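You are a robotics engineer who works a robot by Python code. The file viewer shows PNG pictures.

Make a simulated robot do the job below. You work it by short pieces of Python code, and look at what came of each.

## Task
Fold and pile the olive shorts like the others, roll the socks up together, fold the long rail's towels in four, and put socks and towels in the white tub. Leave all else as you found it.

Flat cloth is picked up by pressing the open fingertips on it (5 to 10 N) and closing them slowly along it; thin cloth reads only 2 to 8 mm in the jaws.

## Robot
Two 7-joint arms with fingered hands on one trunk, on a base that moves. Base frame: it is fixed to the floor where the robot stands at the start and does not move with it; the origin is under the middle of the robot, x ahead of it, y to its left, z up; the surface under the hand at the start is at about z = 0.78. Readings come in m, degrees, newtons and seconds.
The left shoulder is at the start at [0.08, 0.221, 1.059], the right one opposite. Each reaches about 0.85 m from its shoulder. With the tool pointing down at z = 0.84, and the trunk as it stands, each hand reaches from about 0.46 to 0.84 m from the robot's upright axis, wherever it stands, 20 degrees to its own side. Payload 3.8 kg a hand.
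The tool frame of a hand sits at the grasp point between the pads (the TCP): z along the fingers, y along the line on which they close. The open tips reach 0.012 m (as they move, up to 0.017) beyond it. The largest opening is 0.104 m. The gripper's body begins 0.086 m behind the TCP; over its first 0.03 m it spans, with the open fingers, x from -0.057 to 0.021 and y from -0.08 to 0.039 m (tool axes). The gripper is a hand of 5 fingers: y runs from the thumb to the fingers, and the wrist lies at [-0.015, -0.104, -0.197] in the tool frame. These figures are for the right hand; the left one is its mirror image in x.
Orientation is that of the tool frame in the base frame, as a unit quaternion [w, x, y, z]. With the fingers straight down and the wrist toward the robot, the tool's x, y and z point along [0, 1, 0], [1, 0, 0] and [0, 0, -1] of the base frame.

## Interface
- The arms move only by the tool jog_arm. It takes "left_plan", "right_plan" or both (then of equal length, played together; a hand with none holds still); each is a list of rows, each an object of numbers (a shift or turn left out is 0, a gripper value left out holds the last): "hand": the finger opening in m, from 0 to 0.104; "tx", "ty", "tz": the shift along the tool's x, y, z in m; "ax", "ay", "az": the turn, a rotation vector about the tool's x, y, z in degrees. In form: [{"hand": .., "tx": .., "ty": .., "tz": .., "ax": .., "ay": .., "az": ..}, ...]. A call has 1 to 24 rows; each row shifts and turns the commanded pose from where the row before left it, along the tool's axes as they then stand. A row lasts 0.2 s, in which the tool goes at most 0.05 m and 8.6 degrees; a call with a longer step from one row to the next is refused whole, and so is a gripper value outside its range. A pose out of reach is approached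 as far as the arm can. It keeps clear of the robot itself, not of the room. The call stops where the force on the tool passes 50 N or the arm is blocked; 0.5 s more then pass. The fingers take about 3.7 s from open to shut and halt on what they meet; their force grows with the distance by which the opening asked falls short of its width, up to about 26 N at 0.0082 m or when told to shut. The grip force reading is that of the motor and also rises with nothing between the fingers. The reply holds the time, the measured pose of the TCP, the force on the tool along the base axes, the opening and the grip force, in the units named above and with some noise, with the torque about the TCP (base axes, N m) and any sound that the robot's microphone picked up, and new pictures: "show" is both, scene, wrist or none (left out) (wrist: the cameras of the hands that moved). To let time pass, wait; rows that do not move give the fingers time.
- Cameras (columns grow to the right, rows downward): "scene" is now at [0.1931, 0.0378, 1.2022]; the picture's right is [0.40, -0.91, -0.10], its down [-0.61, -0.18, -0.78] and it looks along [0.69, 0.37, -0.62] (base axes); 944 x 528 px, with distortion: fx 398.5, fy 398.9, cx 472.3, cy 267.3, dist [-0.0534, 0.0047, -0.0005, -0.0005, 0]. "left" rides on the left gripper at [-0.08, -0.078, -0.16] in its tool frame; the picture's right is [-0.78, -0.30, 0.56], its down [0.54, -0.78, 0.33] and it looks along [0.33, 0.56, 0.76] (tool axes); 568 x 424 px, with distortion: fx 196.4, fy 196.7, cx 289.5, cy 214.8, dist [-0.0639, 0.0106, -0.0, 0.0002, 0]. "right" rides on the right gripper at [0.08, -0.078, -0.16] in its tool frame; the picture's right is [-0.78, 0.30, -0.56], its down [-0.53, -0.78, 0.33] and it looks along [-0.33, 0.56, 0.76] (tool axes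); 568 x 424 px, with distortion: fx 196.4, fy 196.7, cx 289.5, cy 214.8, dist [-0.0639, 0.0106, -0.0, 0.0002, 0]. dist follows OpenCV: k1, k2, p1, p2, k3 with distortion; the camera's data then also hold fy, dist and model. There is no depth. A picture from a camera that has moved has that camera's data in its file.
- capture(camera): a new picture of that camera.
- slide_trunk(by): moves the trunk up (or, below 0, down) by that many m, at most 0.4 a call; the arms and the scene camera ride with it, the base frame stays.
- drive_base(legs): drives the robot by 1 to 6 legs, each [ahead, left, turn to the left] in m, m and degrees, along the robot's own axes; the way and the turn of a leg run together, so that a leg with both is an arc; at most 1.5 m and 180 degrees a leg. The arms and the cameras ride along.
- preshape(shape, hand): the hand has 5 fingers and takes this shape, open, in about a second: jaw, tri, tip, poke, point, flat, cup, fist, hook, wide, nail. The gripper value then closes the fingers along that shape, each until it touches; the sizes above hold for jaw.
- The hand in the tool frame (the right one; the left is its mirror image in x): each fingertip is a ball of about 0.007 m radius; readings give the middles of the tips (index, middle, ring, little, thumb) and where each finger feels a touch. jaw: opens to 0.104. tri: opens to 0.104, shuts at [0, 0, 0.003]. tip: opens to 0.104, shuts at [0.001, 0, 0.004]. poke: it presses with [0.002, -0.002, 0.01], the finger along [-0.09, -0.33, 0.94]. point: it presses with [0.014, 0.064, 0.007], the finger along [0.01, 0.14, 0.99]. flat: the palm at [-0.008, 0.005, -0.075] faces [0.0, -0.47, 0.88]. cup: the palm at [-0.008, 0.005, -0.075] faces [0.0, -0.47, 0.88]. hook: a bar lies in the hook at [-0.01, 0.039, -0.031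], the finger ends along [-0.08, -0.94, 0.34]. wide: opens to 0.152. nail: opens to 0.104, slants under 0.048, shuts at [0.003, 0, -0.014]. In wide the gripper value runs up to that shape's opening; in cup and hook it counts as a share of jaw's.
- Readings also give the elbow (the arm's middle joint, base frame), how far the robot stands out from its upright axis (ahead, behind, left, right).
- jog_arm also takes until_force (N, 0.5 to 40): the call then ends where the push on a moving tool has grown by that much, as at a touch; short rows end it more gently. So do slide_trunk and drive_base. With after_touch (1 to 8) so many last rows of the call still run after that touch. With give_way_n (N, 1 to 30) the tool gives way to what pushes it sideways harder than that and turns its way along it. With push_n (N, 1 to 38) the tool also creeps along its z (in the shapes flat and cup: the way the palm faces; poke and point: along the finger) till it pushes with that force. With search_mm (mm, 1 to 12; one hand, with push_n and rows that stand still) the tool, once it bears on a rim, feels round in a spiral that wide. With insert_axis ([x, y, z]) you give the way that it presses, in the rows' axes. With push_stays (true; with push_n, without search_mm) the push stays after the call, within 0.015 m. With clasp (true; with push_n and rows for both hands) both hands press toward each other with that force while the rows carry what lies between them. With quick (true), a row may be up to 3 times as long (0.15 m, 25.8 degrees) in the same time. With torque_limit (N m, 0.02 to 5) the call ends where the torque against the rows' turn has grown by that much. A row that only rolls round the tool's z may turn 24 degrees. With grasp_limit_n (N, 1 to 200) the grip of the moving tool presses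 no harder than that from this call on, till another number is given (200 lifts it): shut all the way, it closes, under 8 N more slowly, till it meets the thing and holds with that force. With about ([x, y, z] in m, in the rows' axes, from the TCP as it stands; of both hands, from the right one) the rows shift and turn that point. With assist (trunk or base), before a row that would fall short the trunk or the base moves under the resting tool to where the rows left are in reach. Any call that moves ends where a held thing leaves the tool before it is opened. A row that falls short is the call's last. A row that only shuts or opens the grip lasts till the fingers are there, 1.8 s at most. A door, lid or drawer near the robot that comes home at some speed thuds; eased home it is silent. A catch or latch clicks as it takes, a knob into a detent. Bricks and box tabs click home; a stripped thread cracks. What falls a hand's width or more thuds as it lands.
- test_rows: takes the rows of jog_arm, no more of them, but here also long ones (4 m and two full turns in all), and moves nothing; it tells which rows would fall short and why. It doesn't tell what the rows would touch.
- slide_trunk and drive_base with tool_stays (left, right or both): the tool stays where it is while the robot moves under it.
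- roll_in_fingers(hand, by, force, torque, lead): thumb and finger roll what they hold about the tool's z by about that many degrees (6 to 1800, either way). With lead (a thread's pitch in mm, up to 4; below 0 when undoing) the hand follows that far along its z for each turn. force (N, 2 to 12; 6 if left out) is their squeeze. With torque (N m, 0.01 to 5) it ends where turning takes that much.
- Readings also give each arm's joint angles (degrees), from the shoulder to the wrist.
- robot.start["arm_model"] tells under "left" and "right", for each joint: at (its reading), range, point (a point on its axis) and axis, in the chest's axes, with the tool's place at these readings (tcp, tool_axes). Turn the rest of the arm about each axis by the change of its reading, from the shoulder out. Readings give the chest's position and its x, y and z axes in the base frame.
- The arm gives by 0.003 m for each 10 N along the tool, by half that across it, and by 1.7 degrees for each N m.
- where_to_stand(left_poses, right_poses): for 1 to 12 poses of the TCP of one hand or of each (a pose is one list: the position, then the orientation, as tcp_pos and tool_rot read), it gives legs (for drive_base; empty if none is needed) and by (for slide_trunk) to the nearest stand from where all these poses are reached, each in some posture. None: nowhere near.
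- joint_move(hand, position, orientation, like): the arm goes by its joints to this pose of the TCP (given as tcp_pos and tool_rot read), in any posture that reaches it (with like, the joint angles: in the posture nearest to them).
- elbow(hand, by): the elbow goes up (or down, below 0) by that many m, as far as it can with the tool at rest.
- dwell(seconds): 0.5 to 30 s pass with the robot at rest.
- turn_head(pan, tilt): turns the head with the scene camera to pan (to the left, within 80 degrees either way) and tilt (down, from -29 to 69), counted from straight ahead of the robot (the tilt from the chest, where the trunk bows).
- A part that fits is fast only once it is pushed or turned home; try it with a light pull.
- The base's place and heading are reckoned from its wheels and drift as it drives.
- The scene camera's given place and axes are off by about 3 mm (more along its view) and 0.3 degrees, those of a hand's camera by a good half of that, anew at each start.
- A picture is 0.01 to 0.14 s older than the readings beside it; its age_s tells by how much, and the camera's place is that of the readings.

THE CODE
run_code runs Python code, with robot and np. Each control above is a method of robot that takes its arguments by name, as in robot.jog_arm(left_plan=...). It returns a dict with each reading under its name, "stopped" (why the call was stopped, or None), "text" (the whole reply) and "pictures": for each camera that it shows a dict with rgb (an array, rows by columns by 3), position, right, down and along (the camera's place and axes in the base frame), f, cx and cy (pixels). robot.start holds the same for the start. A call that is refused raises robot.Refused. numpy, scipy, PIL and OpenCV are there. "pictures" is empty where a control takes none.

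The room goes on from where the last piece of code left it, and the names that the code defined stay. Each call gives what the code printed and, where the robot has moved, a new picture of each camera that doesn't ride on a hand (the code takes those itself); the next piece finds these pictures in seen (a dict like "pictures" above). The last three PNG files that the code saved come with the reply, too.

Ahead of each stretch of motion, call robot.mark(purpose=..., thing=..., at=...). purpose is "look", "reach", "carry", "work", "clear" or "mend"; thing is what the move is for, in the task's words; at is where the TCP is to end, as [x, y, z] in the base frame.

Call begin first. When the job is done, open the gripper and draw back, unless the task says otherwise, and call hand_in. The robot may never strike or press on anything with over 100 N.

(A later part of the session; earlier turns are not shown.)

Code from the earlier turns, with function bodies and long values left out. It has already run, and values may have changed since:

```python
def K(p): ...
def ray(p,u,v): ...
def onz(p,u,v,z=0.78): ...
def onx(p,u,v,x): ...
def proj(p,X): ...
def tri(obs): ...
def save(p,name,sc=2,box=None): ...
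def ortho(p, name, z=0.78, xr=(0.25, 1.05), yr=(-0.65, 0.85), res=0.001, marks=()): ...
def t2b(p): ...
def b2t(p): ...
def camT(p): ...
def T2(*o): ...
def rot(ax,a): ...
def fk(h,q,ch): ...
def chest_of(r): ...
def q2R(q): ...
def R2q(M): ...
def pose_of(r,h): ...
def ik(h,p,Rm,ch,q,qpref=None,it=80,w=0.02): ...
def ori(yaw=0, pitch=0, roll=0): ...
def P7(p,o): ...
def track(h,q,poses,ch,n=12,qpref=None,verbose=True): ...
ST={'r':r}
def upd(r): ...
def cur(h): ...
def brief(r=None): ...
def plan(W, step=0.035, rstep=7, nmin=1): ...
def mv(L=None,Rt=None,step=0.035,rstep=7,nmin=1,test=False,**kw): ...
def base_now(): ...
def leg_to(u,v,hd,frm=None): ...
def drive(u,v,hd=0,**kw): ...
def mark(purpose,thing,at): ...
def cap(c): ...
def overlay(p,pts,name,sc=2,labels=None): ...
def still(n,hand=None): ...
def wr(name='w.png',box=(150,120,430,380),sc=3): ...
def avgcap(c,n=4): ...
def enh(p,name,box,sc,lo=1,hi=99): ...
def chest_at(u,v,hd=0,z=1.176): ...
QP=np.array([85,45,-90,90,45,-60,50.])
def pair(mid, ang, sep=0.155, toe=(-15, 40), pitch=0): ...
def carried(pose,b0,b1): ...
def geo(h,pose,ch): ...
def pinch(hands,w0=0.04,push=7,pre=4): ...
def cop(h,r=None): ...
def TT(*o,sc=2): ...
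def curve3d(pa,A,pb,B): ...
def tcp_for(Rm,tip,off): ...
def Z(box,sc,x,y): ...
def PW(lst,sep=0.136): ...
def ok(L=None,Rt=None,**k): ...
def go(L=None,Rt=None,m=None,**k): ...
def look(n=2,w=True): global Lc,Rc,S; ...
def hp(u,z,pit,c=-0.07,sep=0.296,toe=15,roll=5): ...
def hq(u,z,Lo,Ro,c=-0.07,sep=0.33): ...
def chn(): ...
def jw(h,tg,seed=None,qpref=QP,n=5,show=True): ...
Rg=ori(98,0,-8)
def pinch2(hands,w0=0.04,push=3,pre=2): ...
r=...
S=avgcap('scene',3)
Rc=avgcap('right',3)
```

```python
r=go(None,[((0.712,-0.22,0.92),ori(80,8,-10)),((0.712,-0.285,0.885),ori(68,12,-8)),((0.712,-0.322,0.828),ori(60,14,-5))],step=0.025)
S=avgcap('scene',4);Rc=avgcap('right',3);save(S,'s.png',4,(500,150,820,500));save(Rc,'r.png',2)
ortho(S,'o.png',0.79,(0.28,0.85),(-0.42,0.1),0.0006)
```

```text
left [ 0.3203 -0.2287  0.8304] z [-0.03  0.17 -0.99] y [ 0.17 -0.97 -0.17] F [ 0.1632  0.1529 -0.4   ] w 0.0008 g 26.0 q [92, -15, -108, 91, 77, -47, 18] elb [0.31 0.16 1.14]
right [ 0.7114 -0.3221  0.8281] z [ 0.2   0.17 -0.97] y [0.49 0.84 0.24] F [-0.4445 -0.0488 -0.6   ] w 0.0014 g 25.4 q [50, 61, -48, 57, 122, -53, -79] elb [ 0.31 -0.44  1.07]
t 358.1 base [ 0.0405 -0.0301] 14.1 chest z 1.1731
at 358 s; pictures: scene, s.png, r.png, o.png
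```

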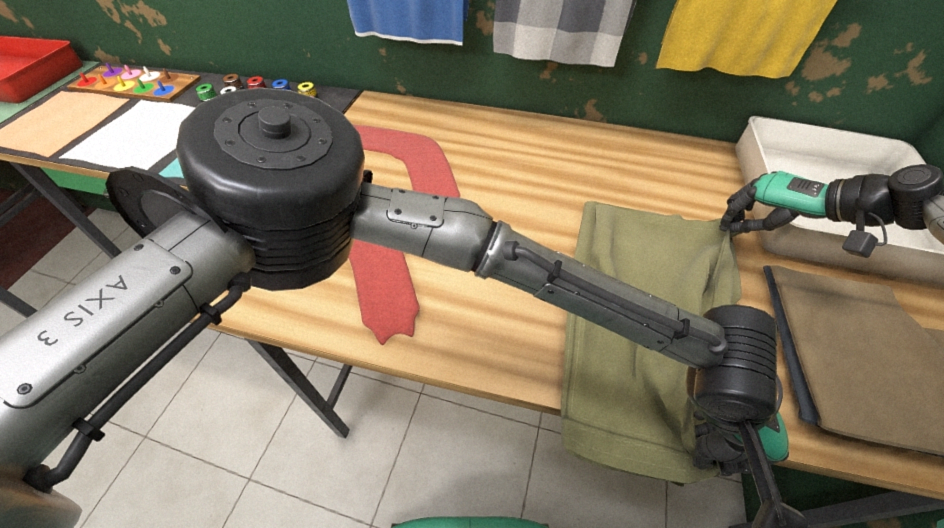

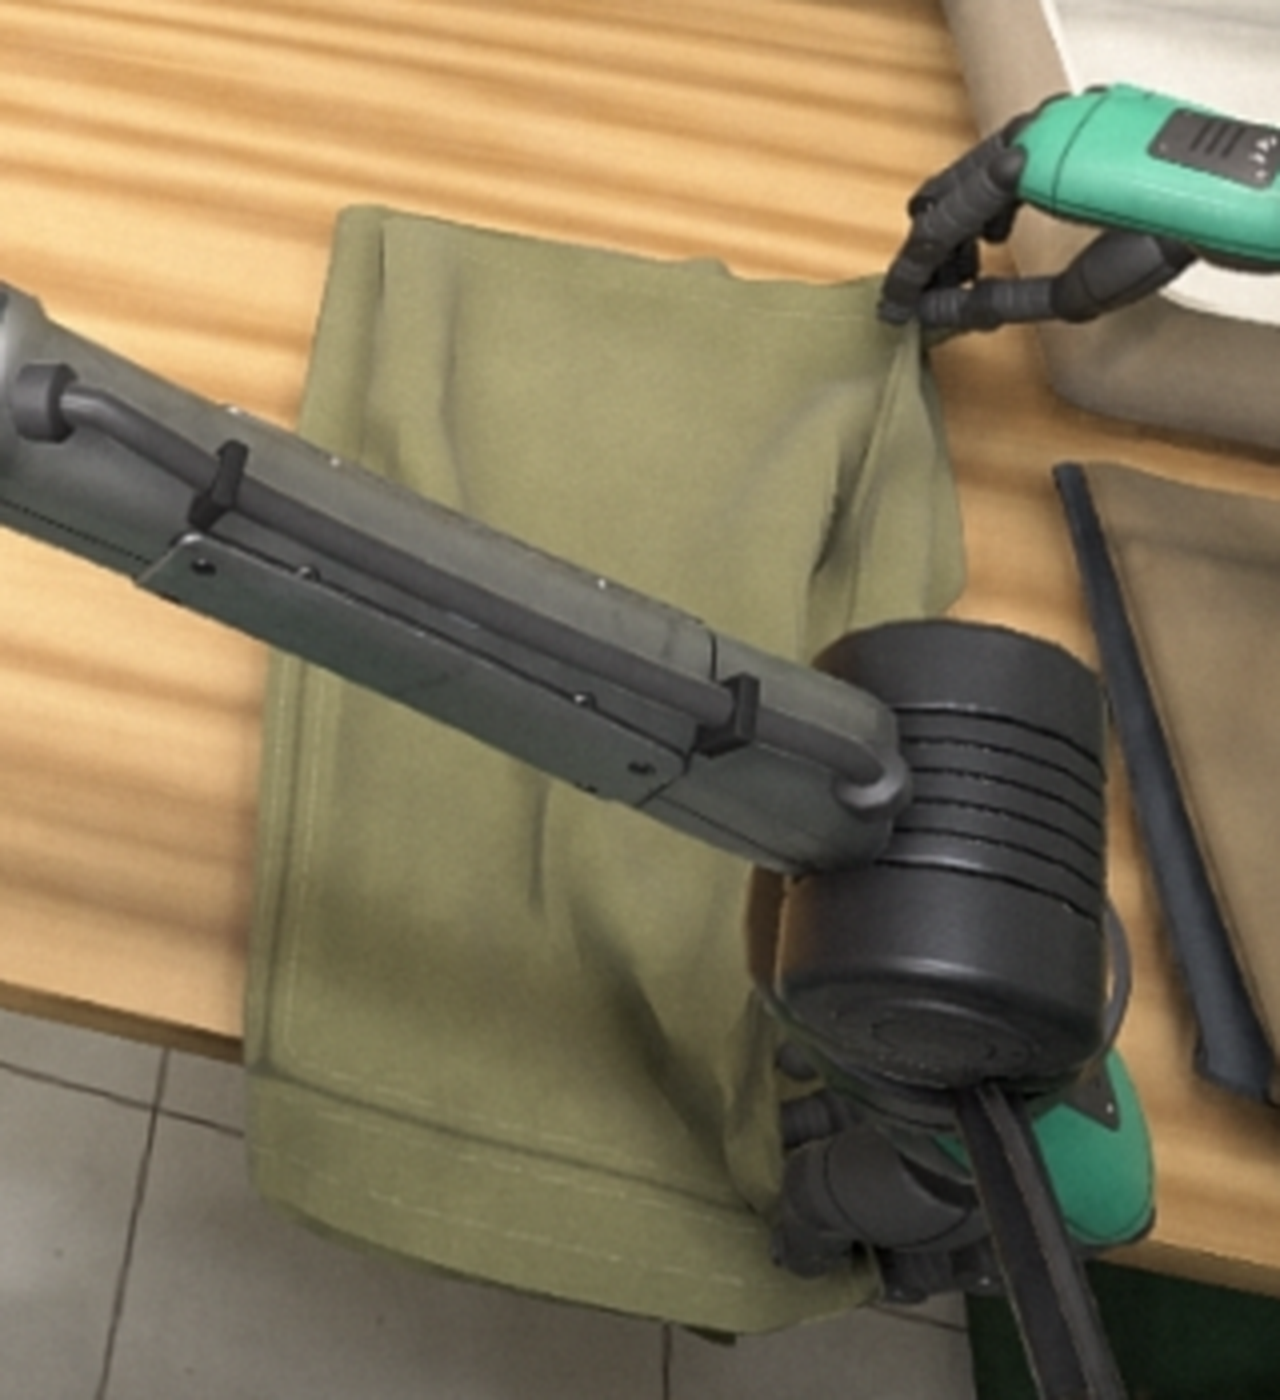

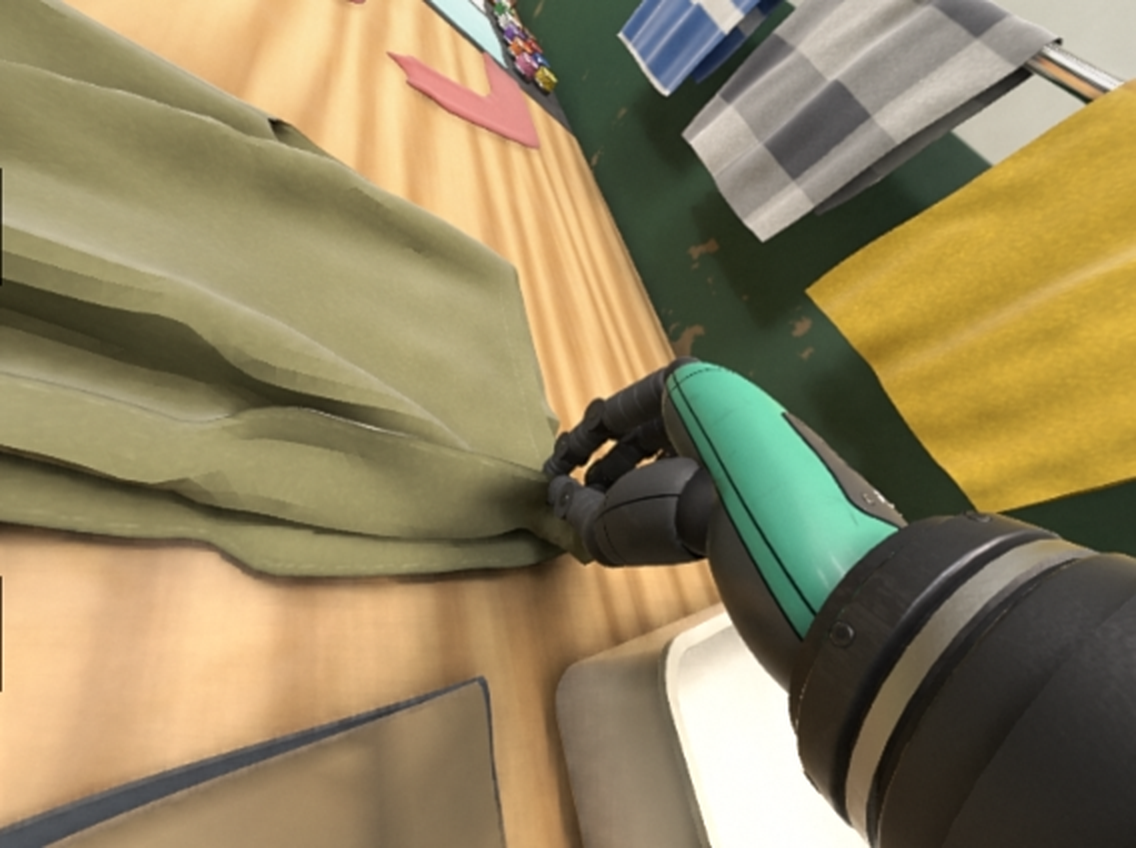

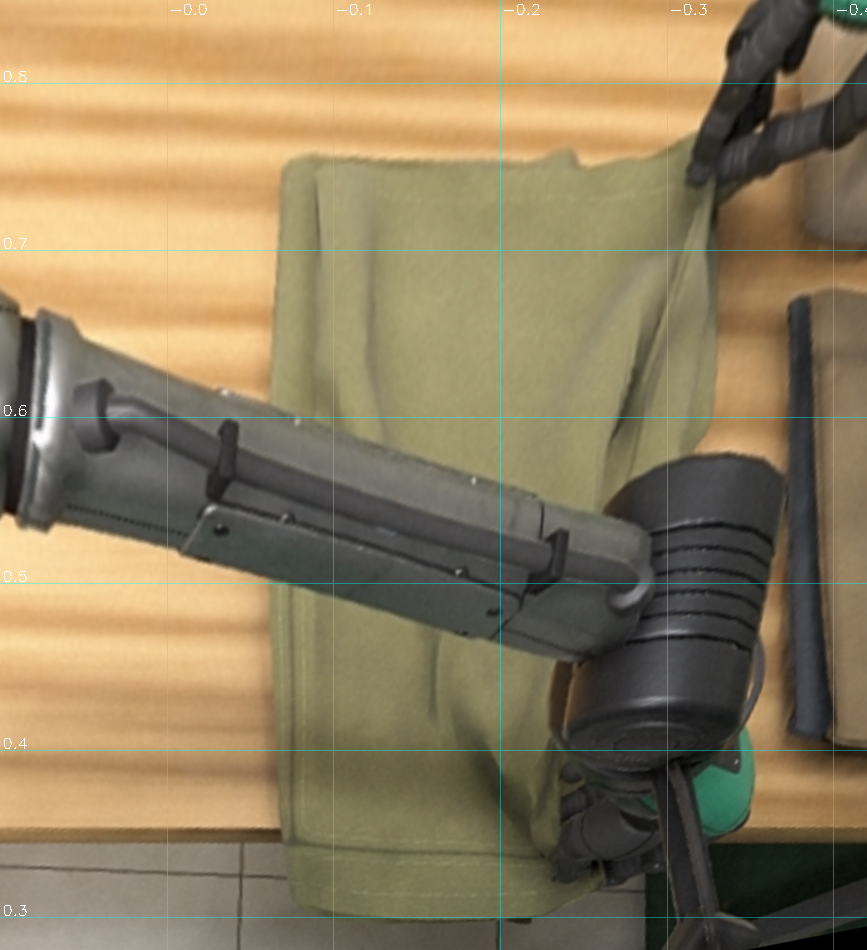

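```python
r=go([((0.315,-0.232,0.805),ori(-80,-12,0))],[((0.712,-0.320,0.812),ori(60,14,-5))],('clear','olive shorts',(0.33,-0.05,0.93)),step=0.015)
r=upd(robot.jog_arm(left_plan=still(1,0.035),right_plan=still(1,0.035)))
r=go([((0.315,-0.232,0.85),ori(-80,-8,0),0.04),((0.33,-0.10,0.93),ori(-70,0,0),0.05),((0.36,0.08,0.93),ori(-55,10,0),0.05)],
     [((0.705,-0.318,0.855),ori(60,10,-5),0.035),((0.66,-0.30,0.90),ori(65,8,-3),0.02),((0.62,-0.30,0.92),ori(70,8,0),0.0)])
S=avgcap('scene',4);Rc=avgcap('right',3);save(S,'s.png',4,(500,150,820,500));save(Rc,'r.png',2)
ortho(S,'o.png',0.79,(0.26,0.85),(-0.42,0.1),0.0006)
```

```text
left [ 0.3152 -0.2307  0.8047] z [-0.03  0.2  -0.98] y [ 0.17 -0.96 -0.21] F [0.3508 0.0835 0.    ] w 0.0008 g 26.1 q [84, -16, -106, 88, 71, -53, 16] elb [0.31 0.15 1.1 ]
right [ 0.7115 -0.3195  0.8114] z [ 0.2   0.16 -0.97] y [0.48 0.84 0.24] F [-0.0591  0.1285 -0.2   ] w 0.0014 g 25.9 q [50, 59, -48, 55, 122, -52, -81] elb [ 0.32 -0.44  1.06]
t 359.6 base [ 0.0405 -0.0301] 14.1 chest z 1.1734
left [0.3599 0.0801 0.9293] z [ 0.1  -0.15 -0.98] y [ 0.57 -0.8   0.18] F [ 0.3161 -0.0103 -0.1   ] w 0.0487 g 0.1 q [68, 64, -75, 138, 70, -45, 6] elb [0.1  0.47 1.1 ]
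right [ 0.6216 -0.3005  0.9207] z [ 0.04  0.13 -0.99] y [0.34 0.93 0.14] F [-0.3508 -0.0835  0.    ] w 0.0 g 3.2 q [54, 79, -52, 83, 123, -62, -66] elb [ 0.27 -0.49  1.13]
t 364.0 base [ 0.0405 -0.0301] 14.1 chest z 1.1738
at 364 s; pictures: scene, s.png, r.png, o.png
```

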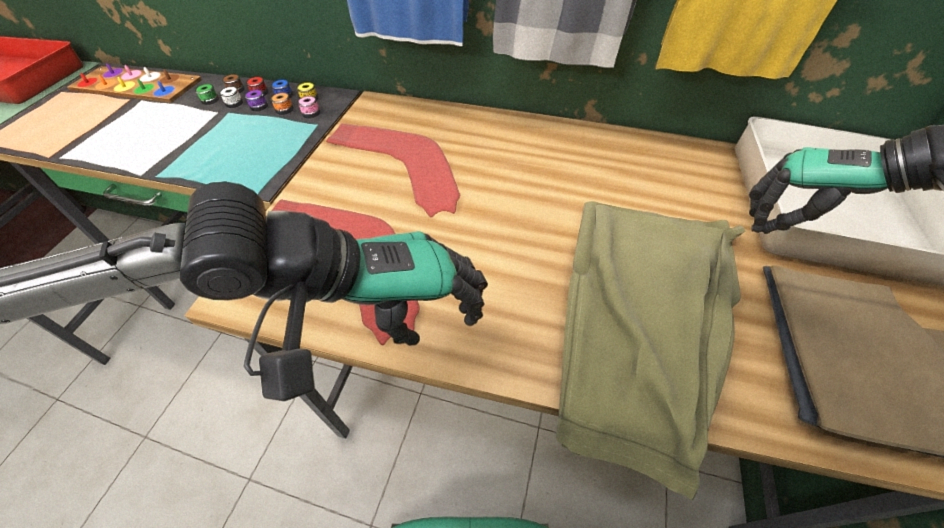

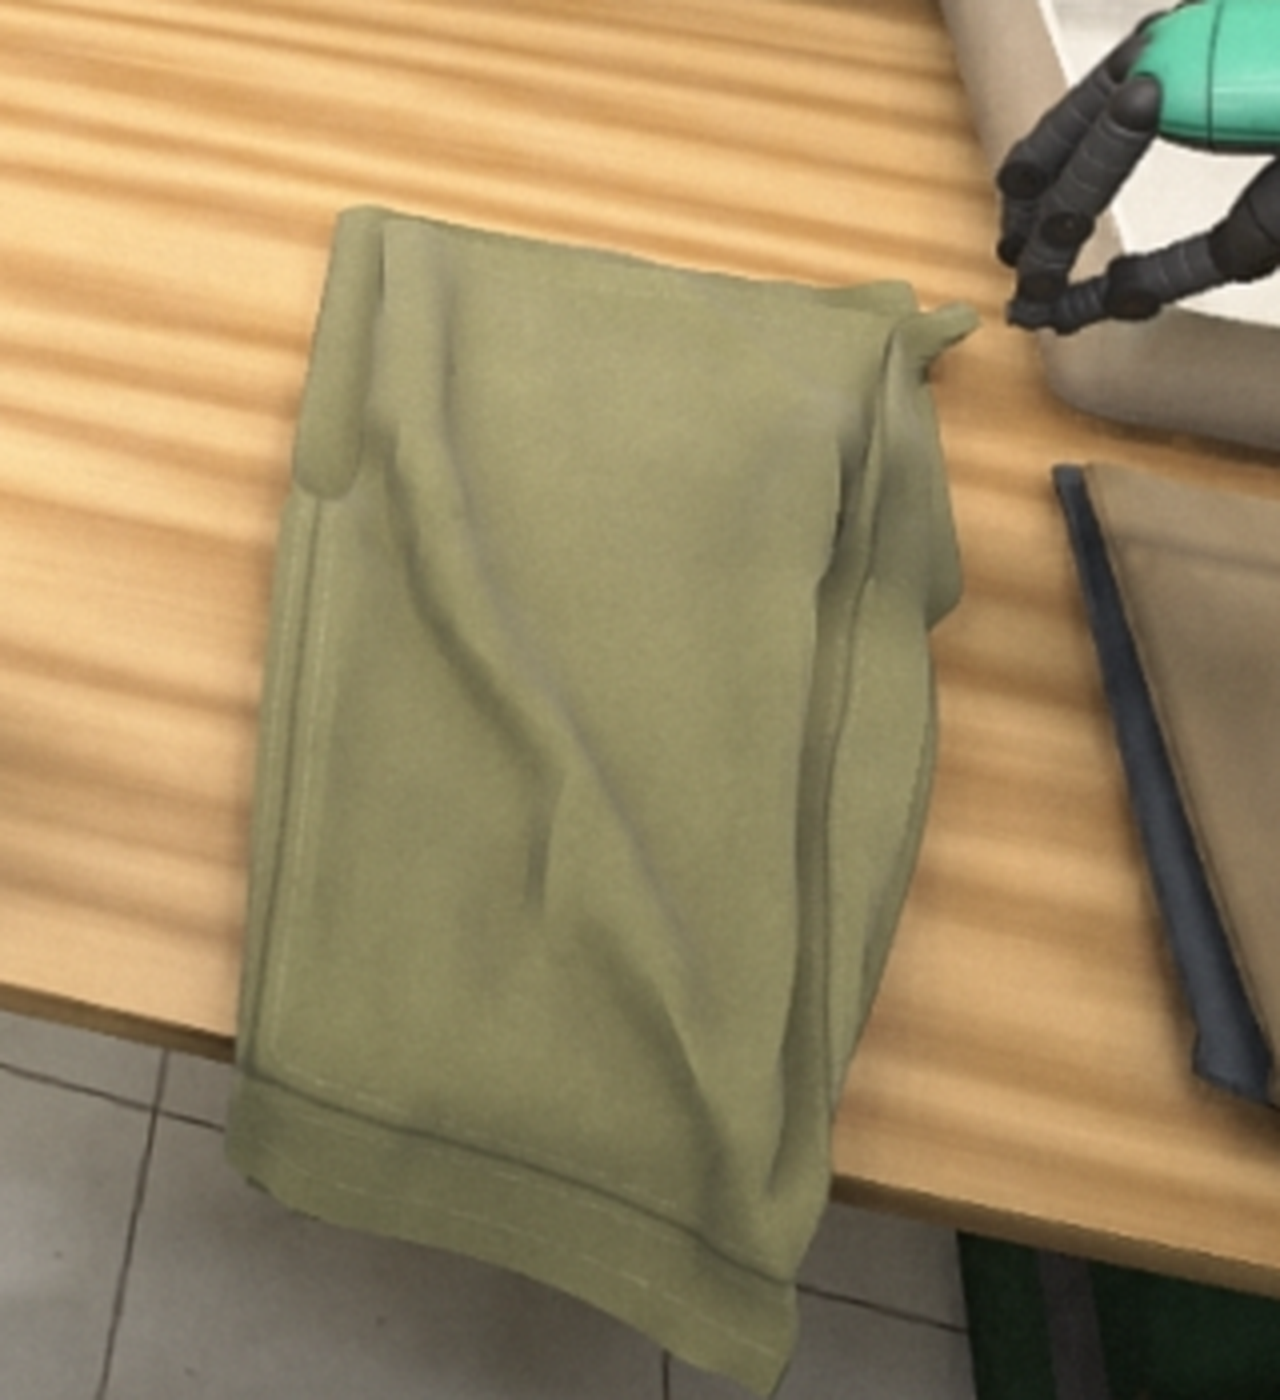

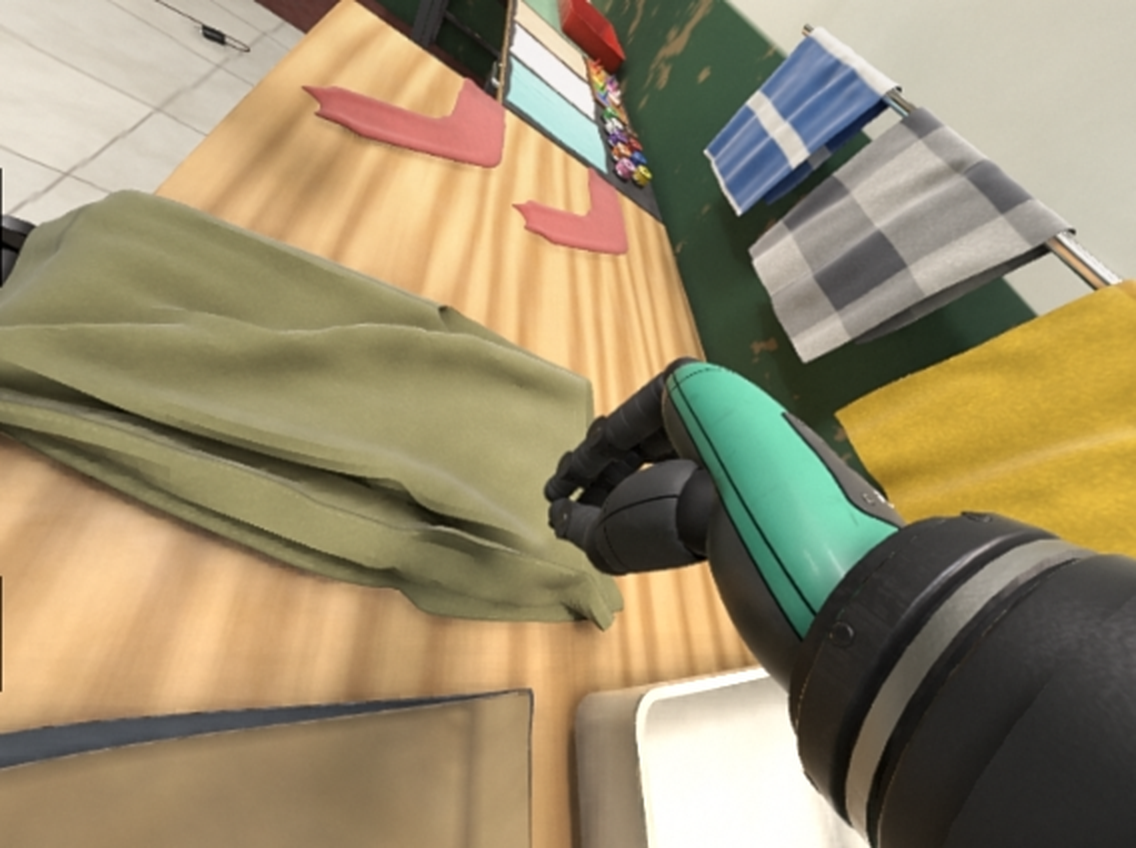

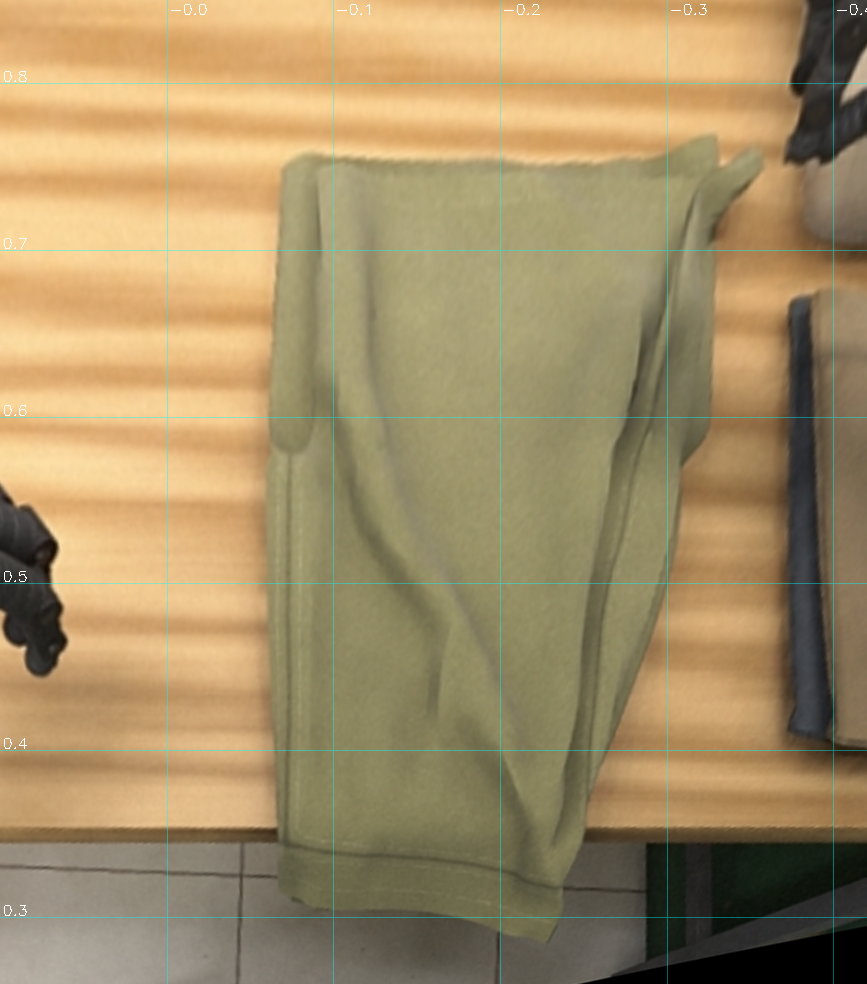

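```python
Rb=ori(78,0,0)
r=go(None,[((0.56,-0.272,0.84),Rb,0.0),((0.548,-0.268,0.7945),Rb),((0.543,-0.300,0.7935),Rb),((0.540,-0.325,0.7925),Rb),((0.53,-0.335,0.83),Rb),((0.45,-0.33,0.90),ori(65,10,0))],('work','olive shorts',(0.54,-0.325,0.793)),step=0.018)
S=avgcap('scene',4);Rc=avgcap('right',3);save(S,'s.png',4,(500,150,820,500));save(Rc,'r.png',2)
ortho(S,'o.png',0.79,(0.26,0.85),(-0.42,0.1),0.0006)
```

```text
left [0.3597 0.08   0.929 ] z [ 0.1  -0.15 -0.98] y [ 0.56 -0.81  0.18] F [ 0.3854  0.1773 -0.1   ] w 0.0487 g 0.0 q [68, 64, -75, 139, 70, -45, 6] elb [0.1  0.47 1.1 ]
right [ 0.4492 -0.3292  0.9   ] z [ 0.07  0.15 -0.99] y [0.42 0.89 0.17] F [ 0.045   0.4098 -0.4   ] w 0.0 g 3.2 q [54, 117, -77, 120, 152, -38, -88] elb [ 0.13 -0.52  1.25]
t 369.0 base [ 0.0405 -0.0301] 14.1 chest z 1.1737
at 369 s; pictures: scene, s.png, r.png, o.png
```

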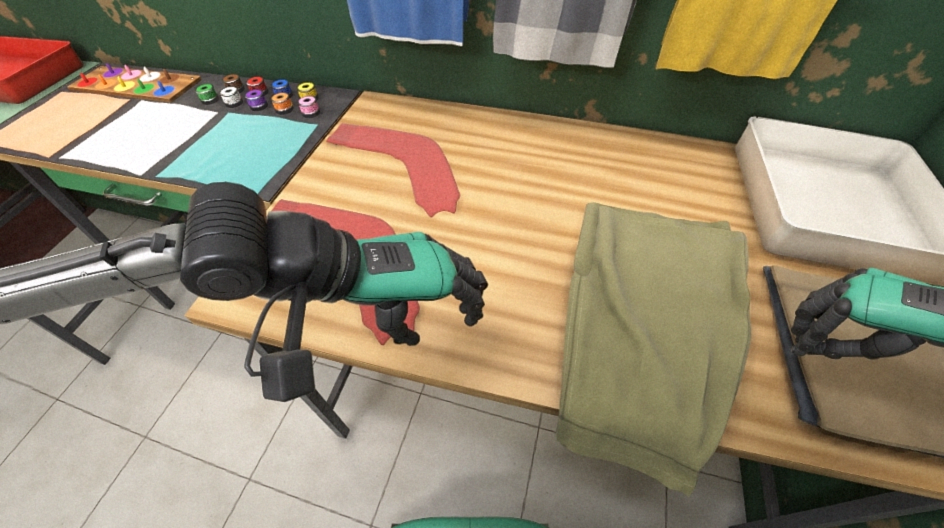

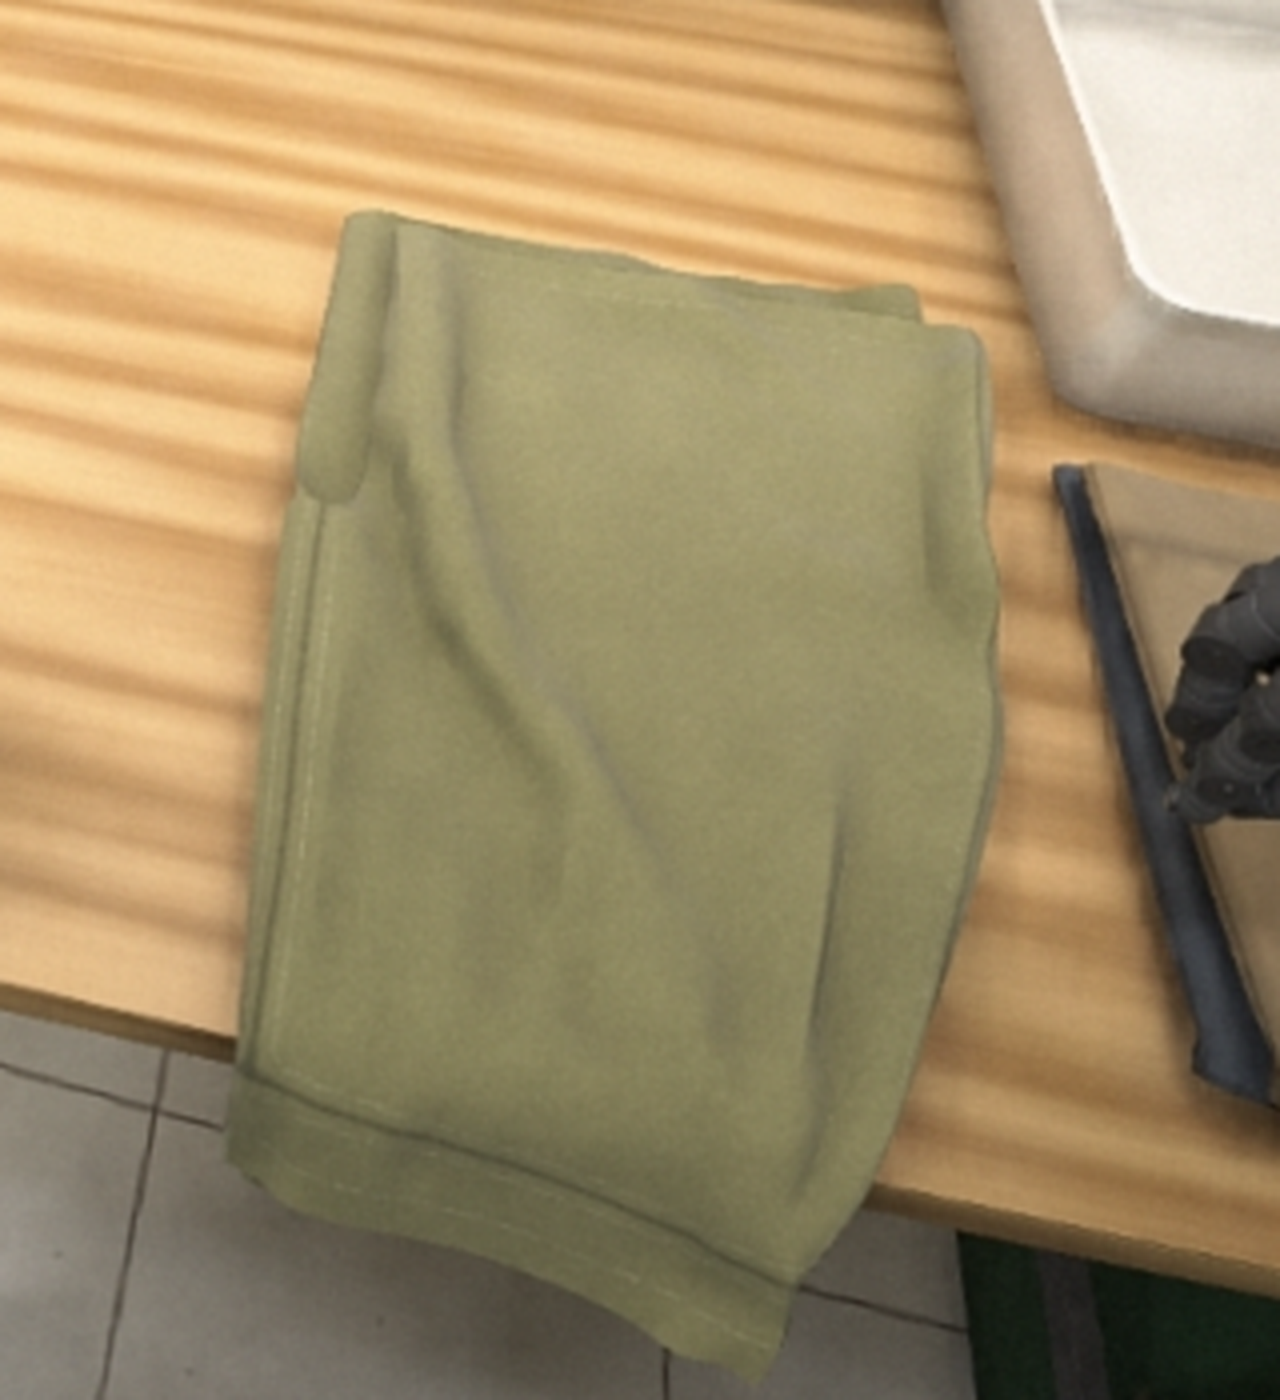

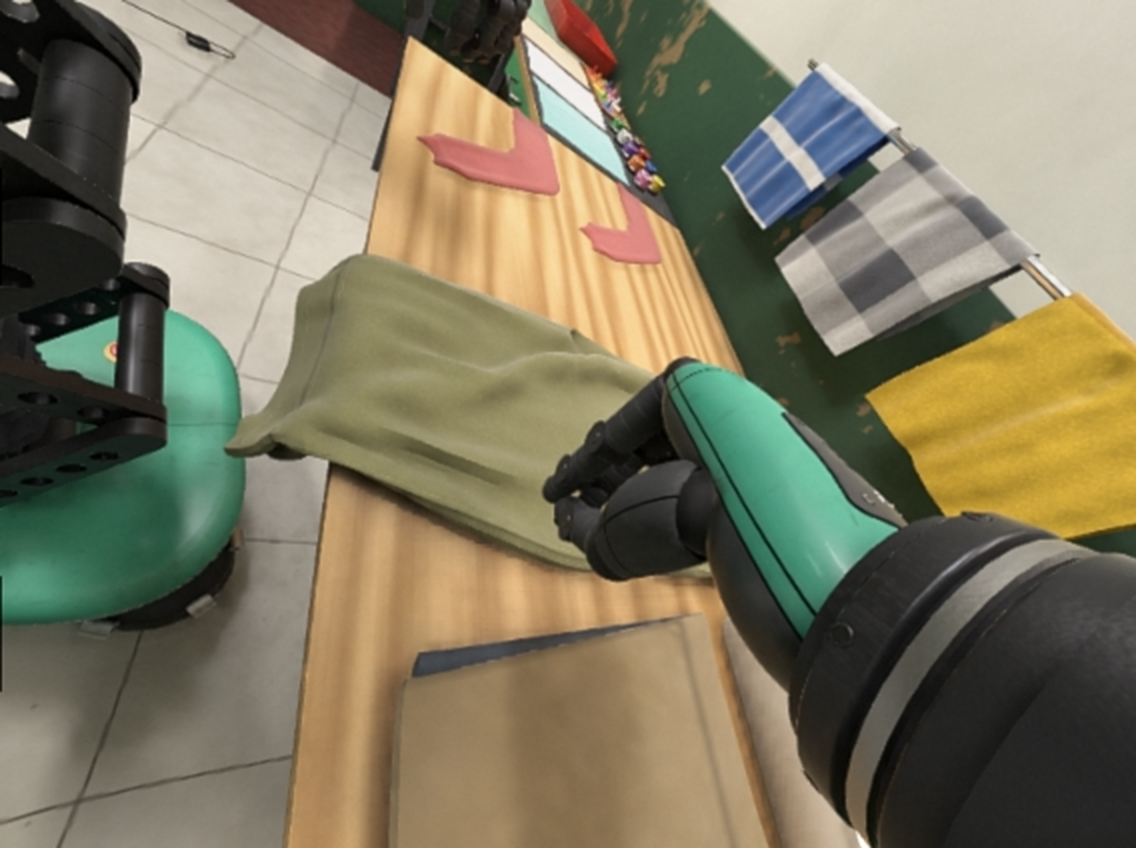

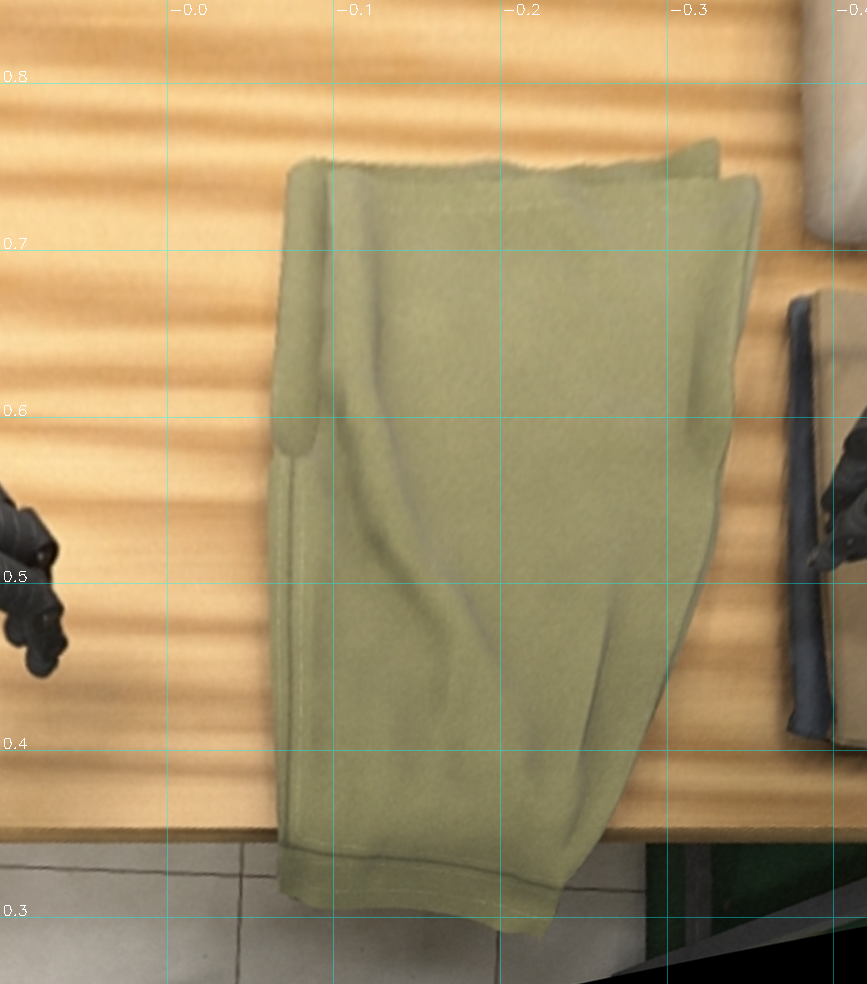

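```python
mark('reach','olive shorts',(0.335,-0.09,0.785))
r=drive(-0.075,-0.05,-10);brief();print(r['stopped'])
look(3)
c_=chn()
def wp(u,z,pit,c=-0.149,sep=0.125,roll=25,w=None,yaw=0):
    a=((u,c+sep/2,z),ori(-yaw,pit,-roll));b=((u,c-sep/2,z),ori(yaw,pit,roll))
    return (a,b) if w is None else (a+(w,),b+(w,))
P=[wp(0.27,0.86,45),wp(0.29,0.77,62),wp(0.345,0.765,62),wp(0.33,0.80,58),wp(0.31,0.98,30),wp(0.31,1.12,15),wp(0.32,1.05,10),wp(0.49,0.96,-10),wp(0.56,0.83,-25)]
for i,h in enumerate(('left','right')): track(h,np.array(ST['r'][h+'_joint angles'],float),[p[i] for p in P],c_,qpref=QP)
print(ok([p[0] for p in P],[p[1] for p in P],step=0.12,rstep=25))
```

```text
left [ 0.2657 -0.0813  0.9298] z [ 0.03 -0.17 -0.98] y [ 0.19 -0.97  0.18] F [ 0.3752 -0.1388 -0.1   ] w 0.0487 g 0.1 q [68, 64, -75, 139, 70, -45, 6] elb [0.19 0.38 1.1 ]
right [ 0.182  -0.4919  0.9004] z [ 0.13  0.11 -0.98] y [0.74 0.65 0.17] F [-0.0938  0.0347 -0.5   ] w 0.0 g 2.8 q [54, 117, -77, 120, 152, -38, -88] elb [-0.19 -0.54  1.25]
t 371.0 base [-0.0769 -0.0494] -9.6 chest z 1.1738
None
left [ 0.27   -0.0865  0.86  ] [  38.   45. -101.  132.  -62.  -85.  114.] err (np.float64(0.0221), np.float64(1.5)) elbow [0.15 0.32 0.97]
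left [ 0.29   -0.0865  0.77  ] [  53.   26. -128.  100.  -66. -104.  135.] err (0, 0) elbow [0.2  0.24 0.97]
left [ 0.345  -0.0865  0.765 ] [  58.   26. -128.   95.  -61. -100.  141.] err (0, 0) elbow [0.22 0.23 0.98]
left [ 0.33   -0.0865  0.8   ] [  59.   32. -125.  108.  -61.  -97.  134.] err (0, 0) elbow [0.22 0.26 1.  ]
left [ 0.31   -0.0865  0.98  ] [ 42.  38. -72. 142. -21. -88.  91.] err (np.float64(0.0391), np.float64(2.2)) elbow [0.18 0.29 0.97]
left [ 0.31   -0.0865  1.12  ] [  72.   30.  -46.  142.   39. -112.   89.] err (np.float64(0.0471), np.float64(3.4)) elbow [0.27 0.24 1.08]
left [ 0.32   -0.0865  1.05  ] [ 68.  40. -56. 142.  37. -98.  95.] err (np.float64(0.0176), np.float64(2.2)) elbow [0.25 0.29 1.07]
left [ 0.49   -0.0865  0.96  ] [ 83.  43. -77. 102.  62. -66.  80.] err (np.float64(0.0059), np.float64(0.7)) elbow [0.26 0.3  1.12]
left [ 0.56   -0.0865  0.83  ] [ 75.  24. -76.  58.  77. -60.  54.] err (0, 0) elbow [0.28 0.21 1.07]
right [ 0.27   -0.2115  0.86  ] [  68.   72. -124.  134.  107.   56.  -37.] err (np.float64(0.0323), np.float64(5.1)) elbow [-0.02 -0.56  1.1 ]
right [ 0.29   -0.2115  0.77  ] [ 23.  55. -84. 101.  71.  61. -21.] err (0, 0) elbow [-0.05 -0.5   0.99]
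right [ 0.345  -0.2115  0.765 ] [ 17.  47. -67.  94.  63.  50. -14.] err (0, 0) elbow [-0.05 -0.48  0.96]
right [ 0.33   -0.2115  0.8   ] [ 13.  55. -64. 107.  72.  44. -22.] err (0, 0) elbow [-0.07 -0.5   0.98]
right [ 0.31   -0.2115  0.98  ] [ 126.   74. -145.  142.  162.   33.  -53.] err (np.float64(0.0297), np.float64(2.7)) elbow [-0.02 -0.56  1.2 ]
right [ 0.31   -0.2115  1.12  ] [ 138.   73. -145.  142.  162.   24.  -38.] err (np.float64(0.0826), np.float64(22.6)) elbow [-0.02 -0.56  1.22]
right [ 0.32   -0.2115  1.05  ] [ 128.   72. -145.  142.  162.   28.  -41.] err (np.float64(0.0815), np.float64(22.4)) elbow [-0.01 -0.56  1.2 ]
right [ 0.49   -0.2115  0.96  ] [ 88.  41. -82.  88.  83. -57.  48.] err (np.float64(0.0593), np.float64(21.7)) elbow [ 0.14 -0.48  1.14]
right [ 0.56   -0.2115  0.83  ] [ 81.  -1. -66.  11.  84. -66.   8.] err (np.float64(0.0001), np.float64(0.0)) elbow [ 0.22 -0.29  1.1 ]
left hand would fall short: row 1, 2, 3, 4, 5, 6, 9, 10, 11, 12, 13 (row 1: joint 4 at its end (1 is at the shoulder); short by 0.004 m and 5.0 degrees; another posture of the arm reaches the last pose; with assist the robot looks for a place from which the rows are in reach)
at 371 s; pictures: scene, s.png, l.png, r.png
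```

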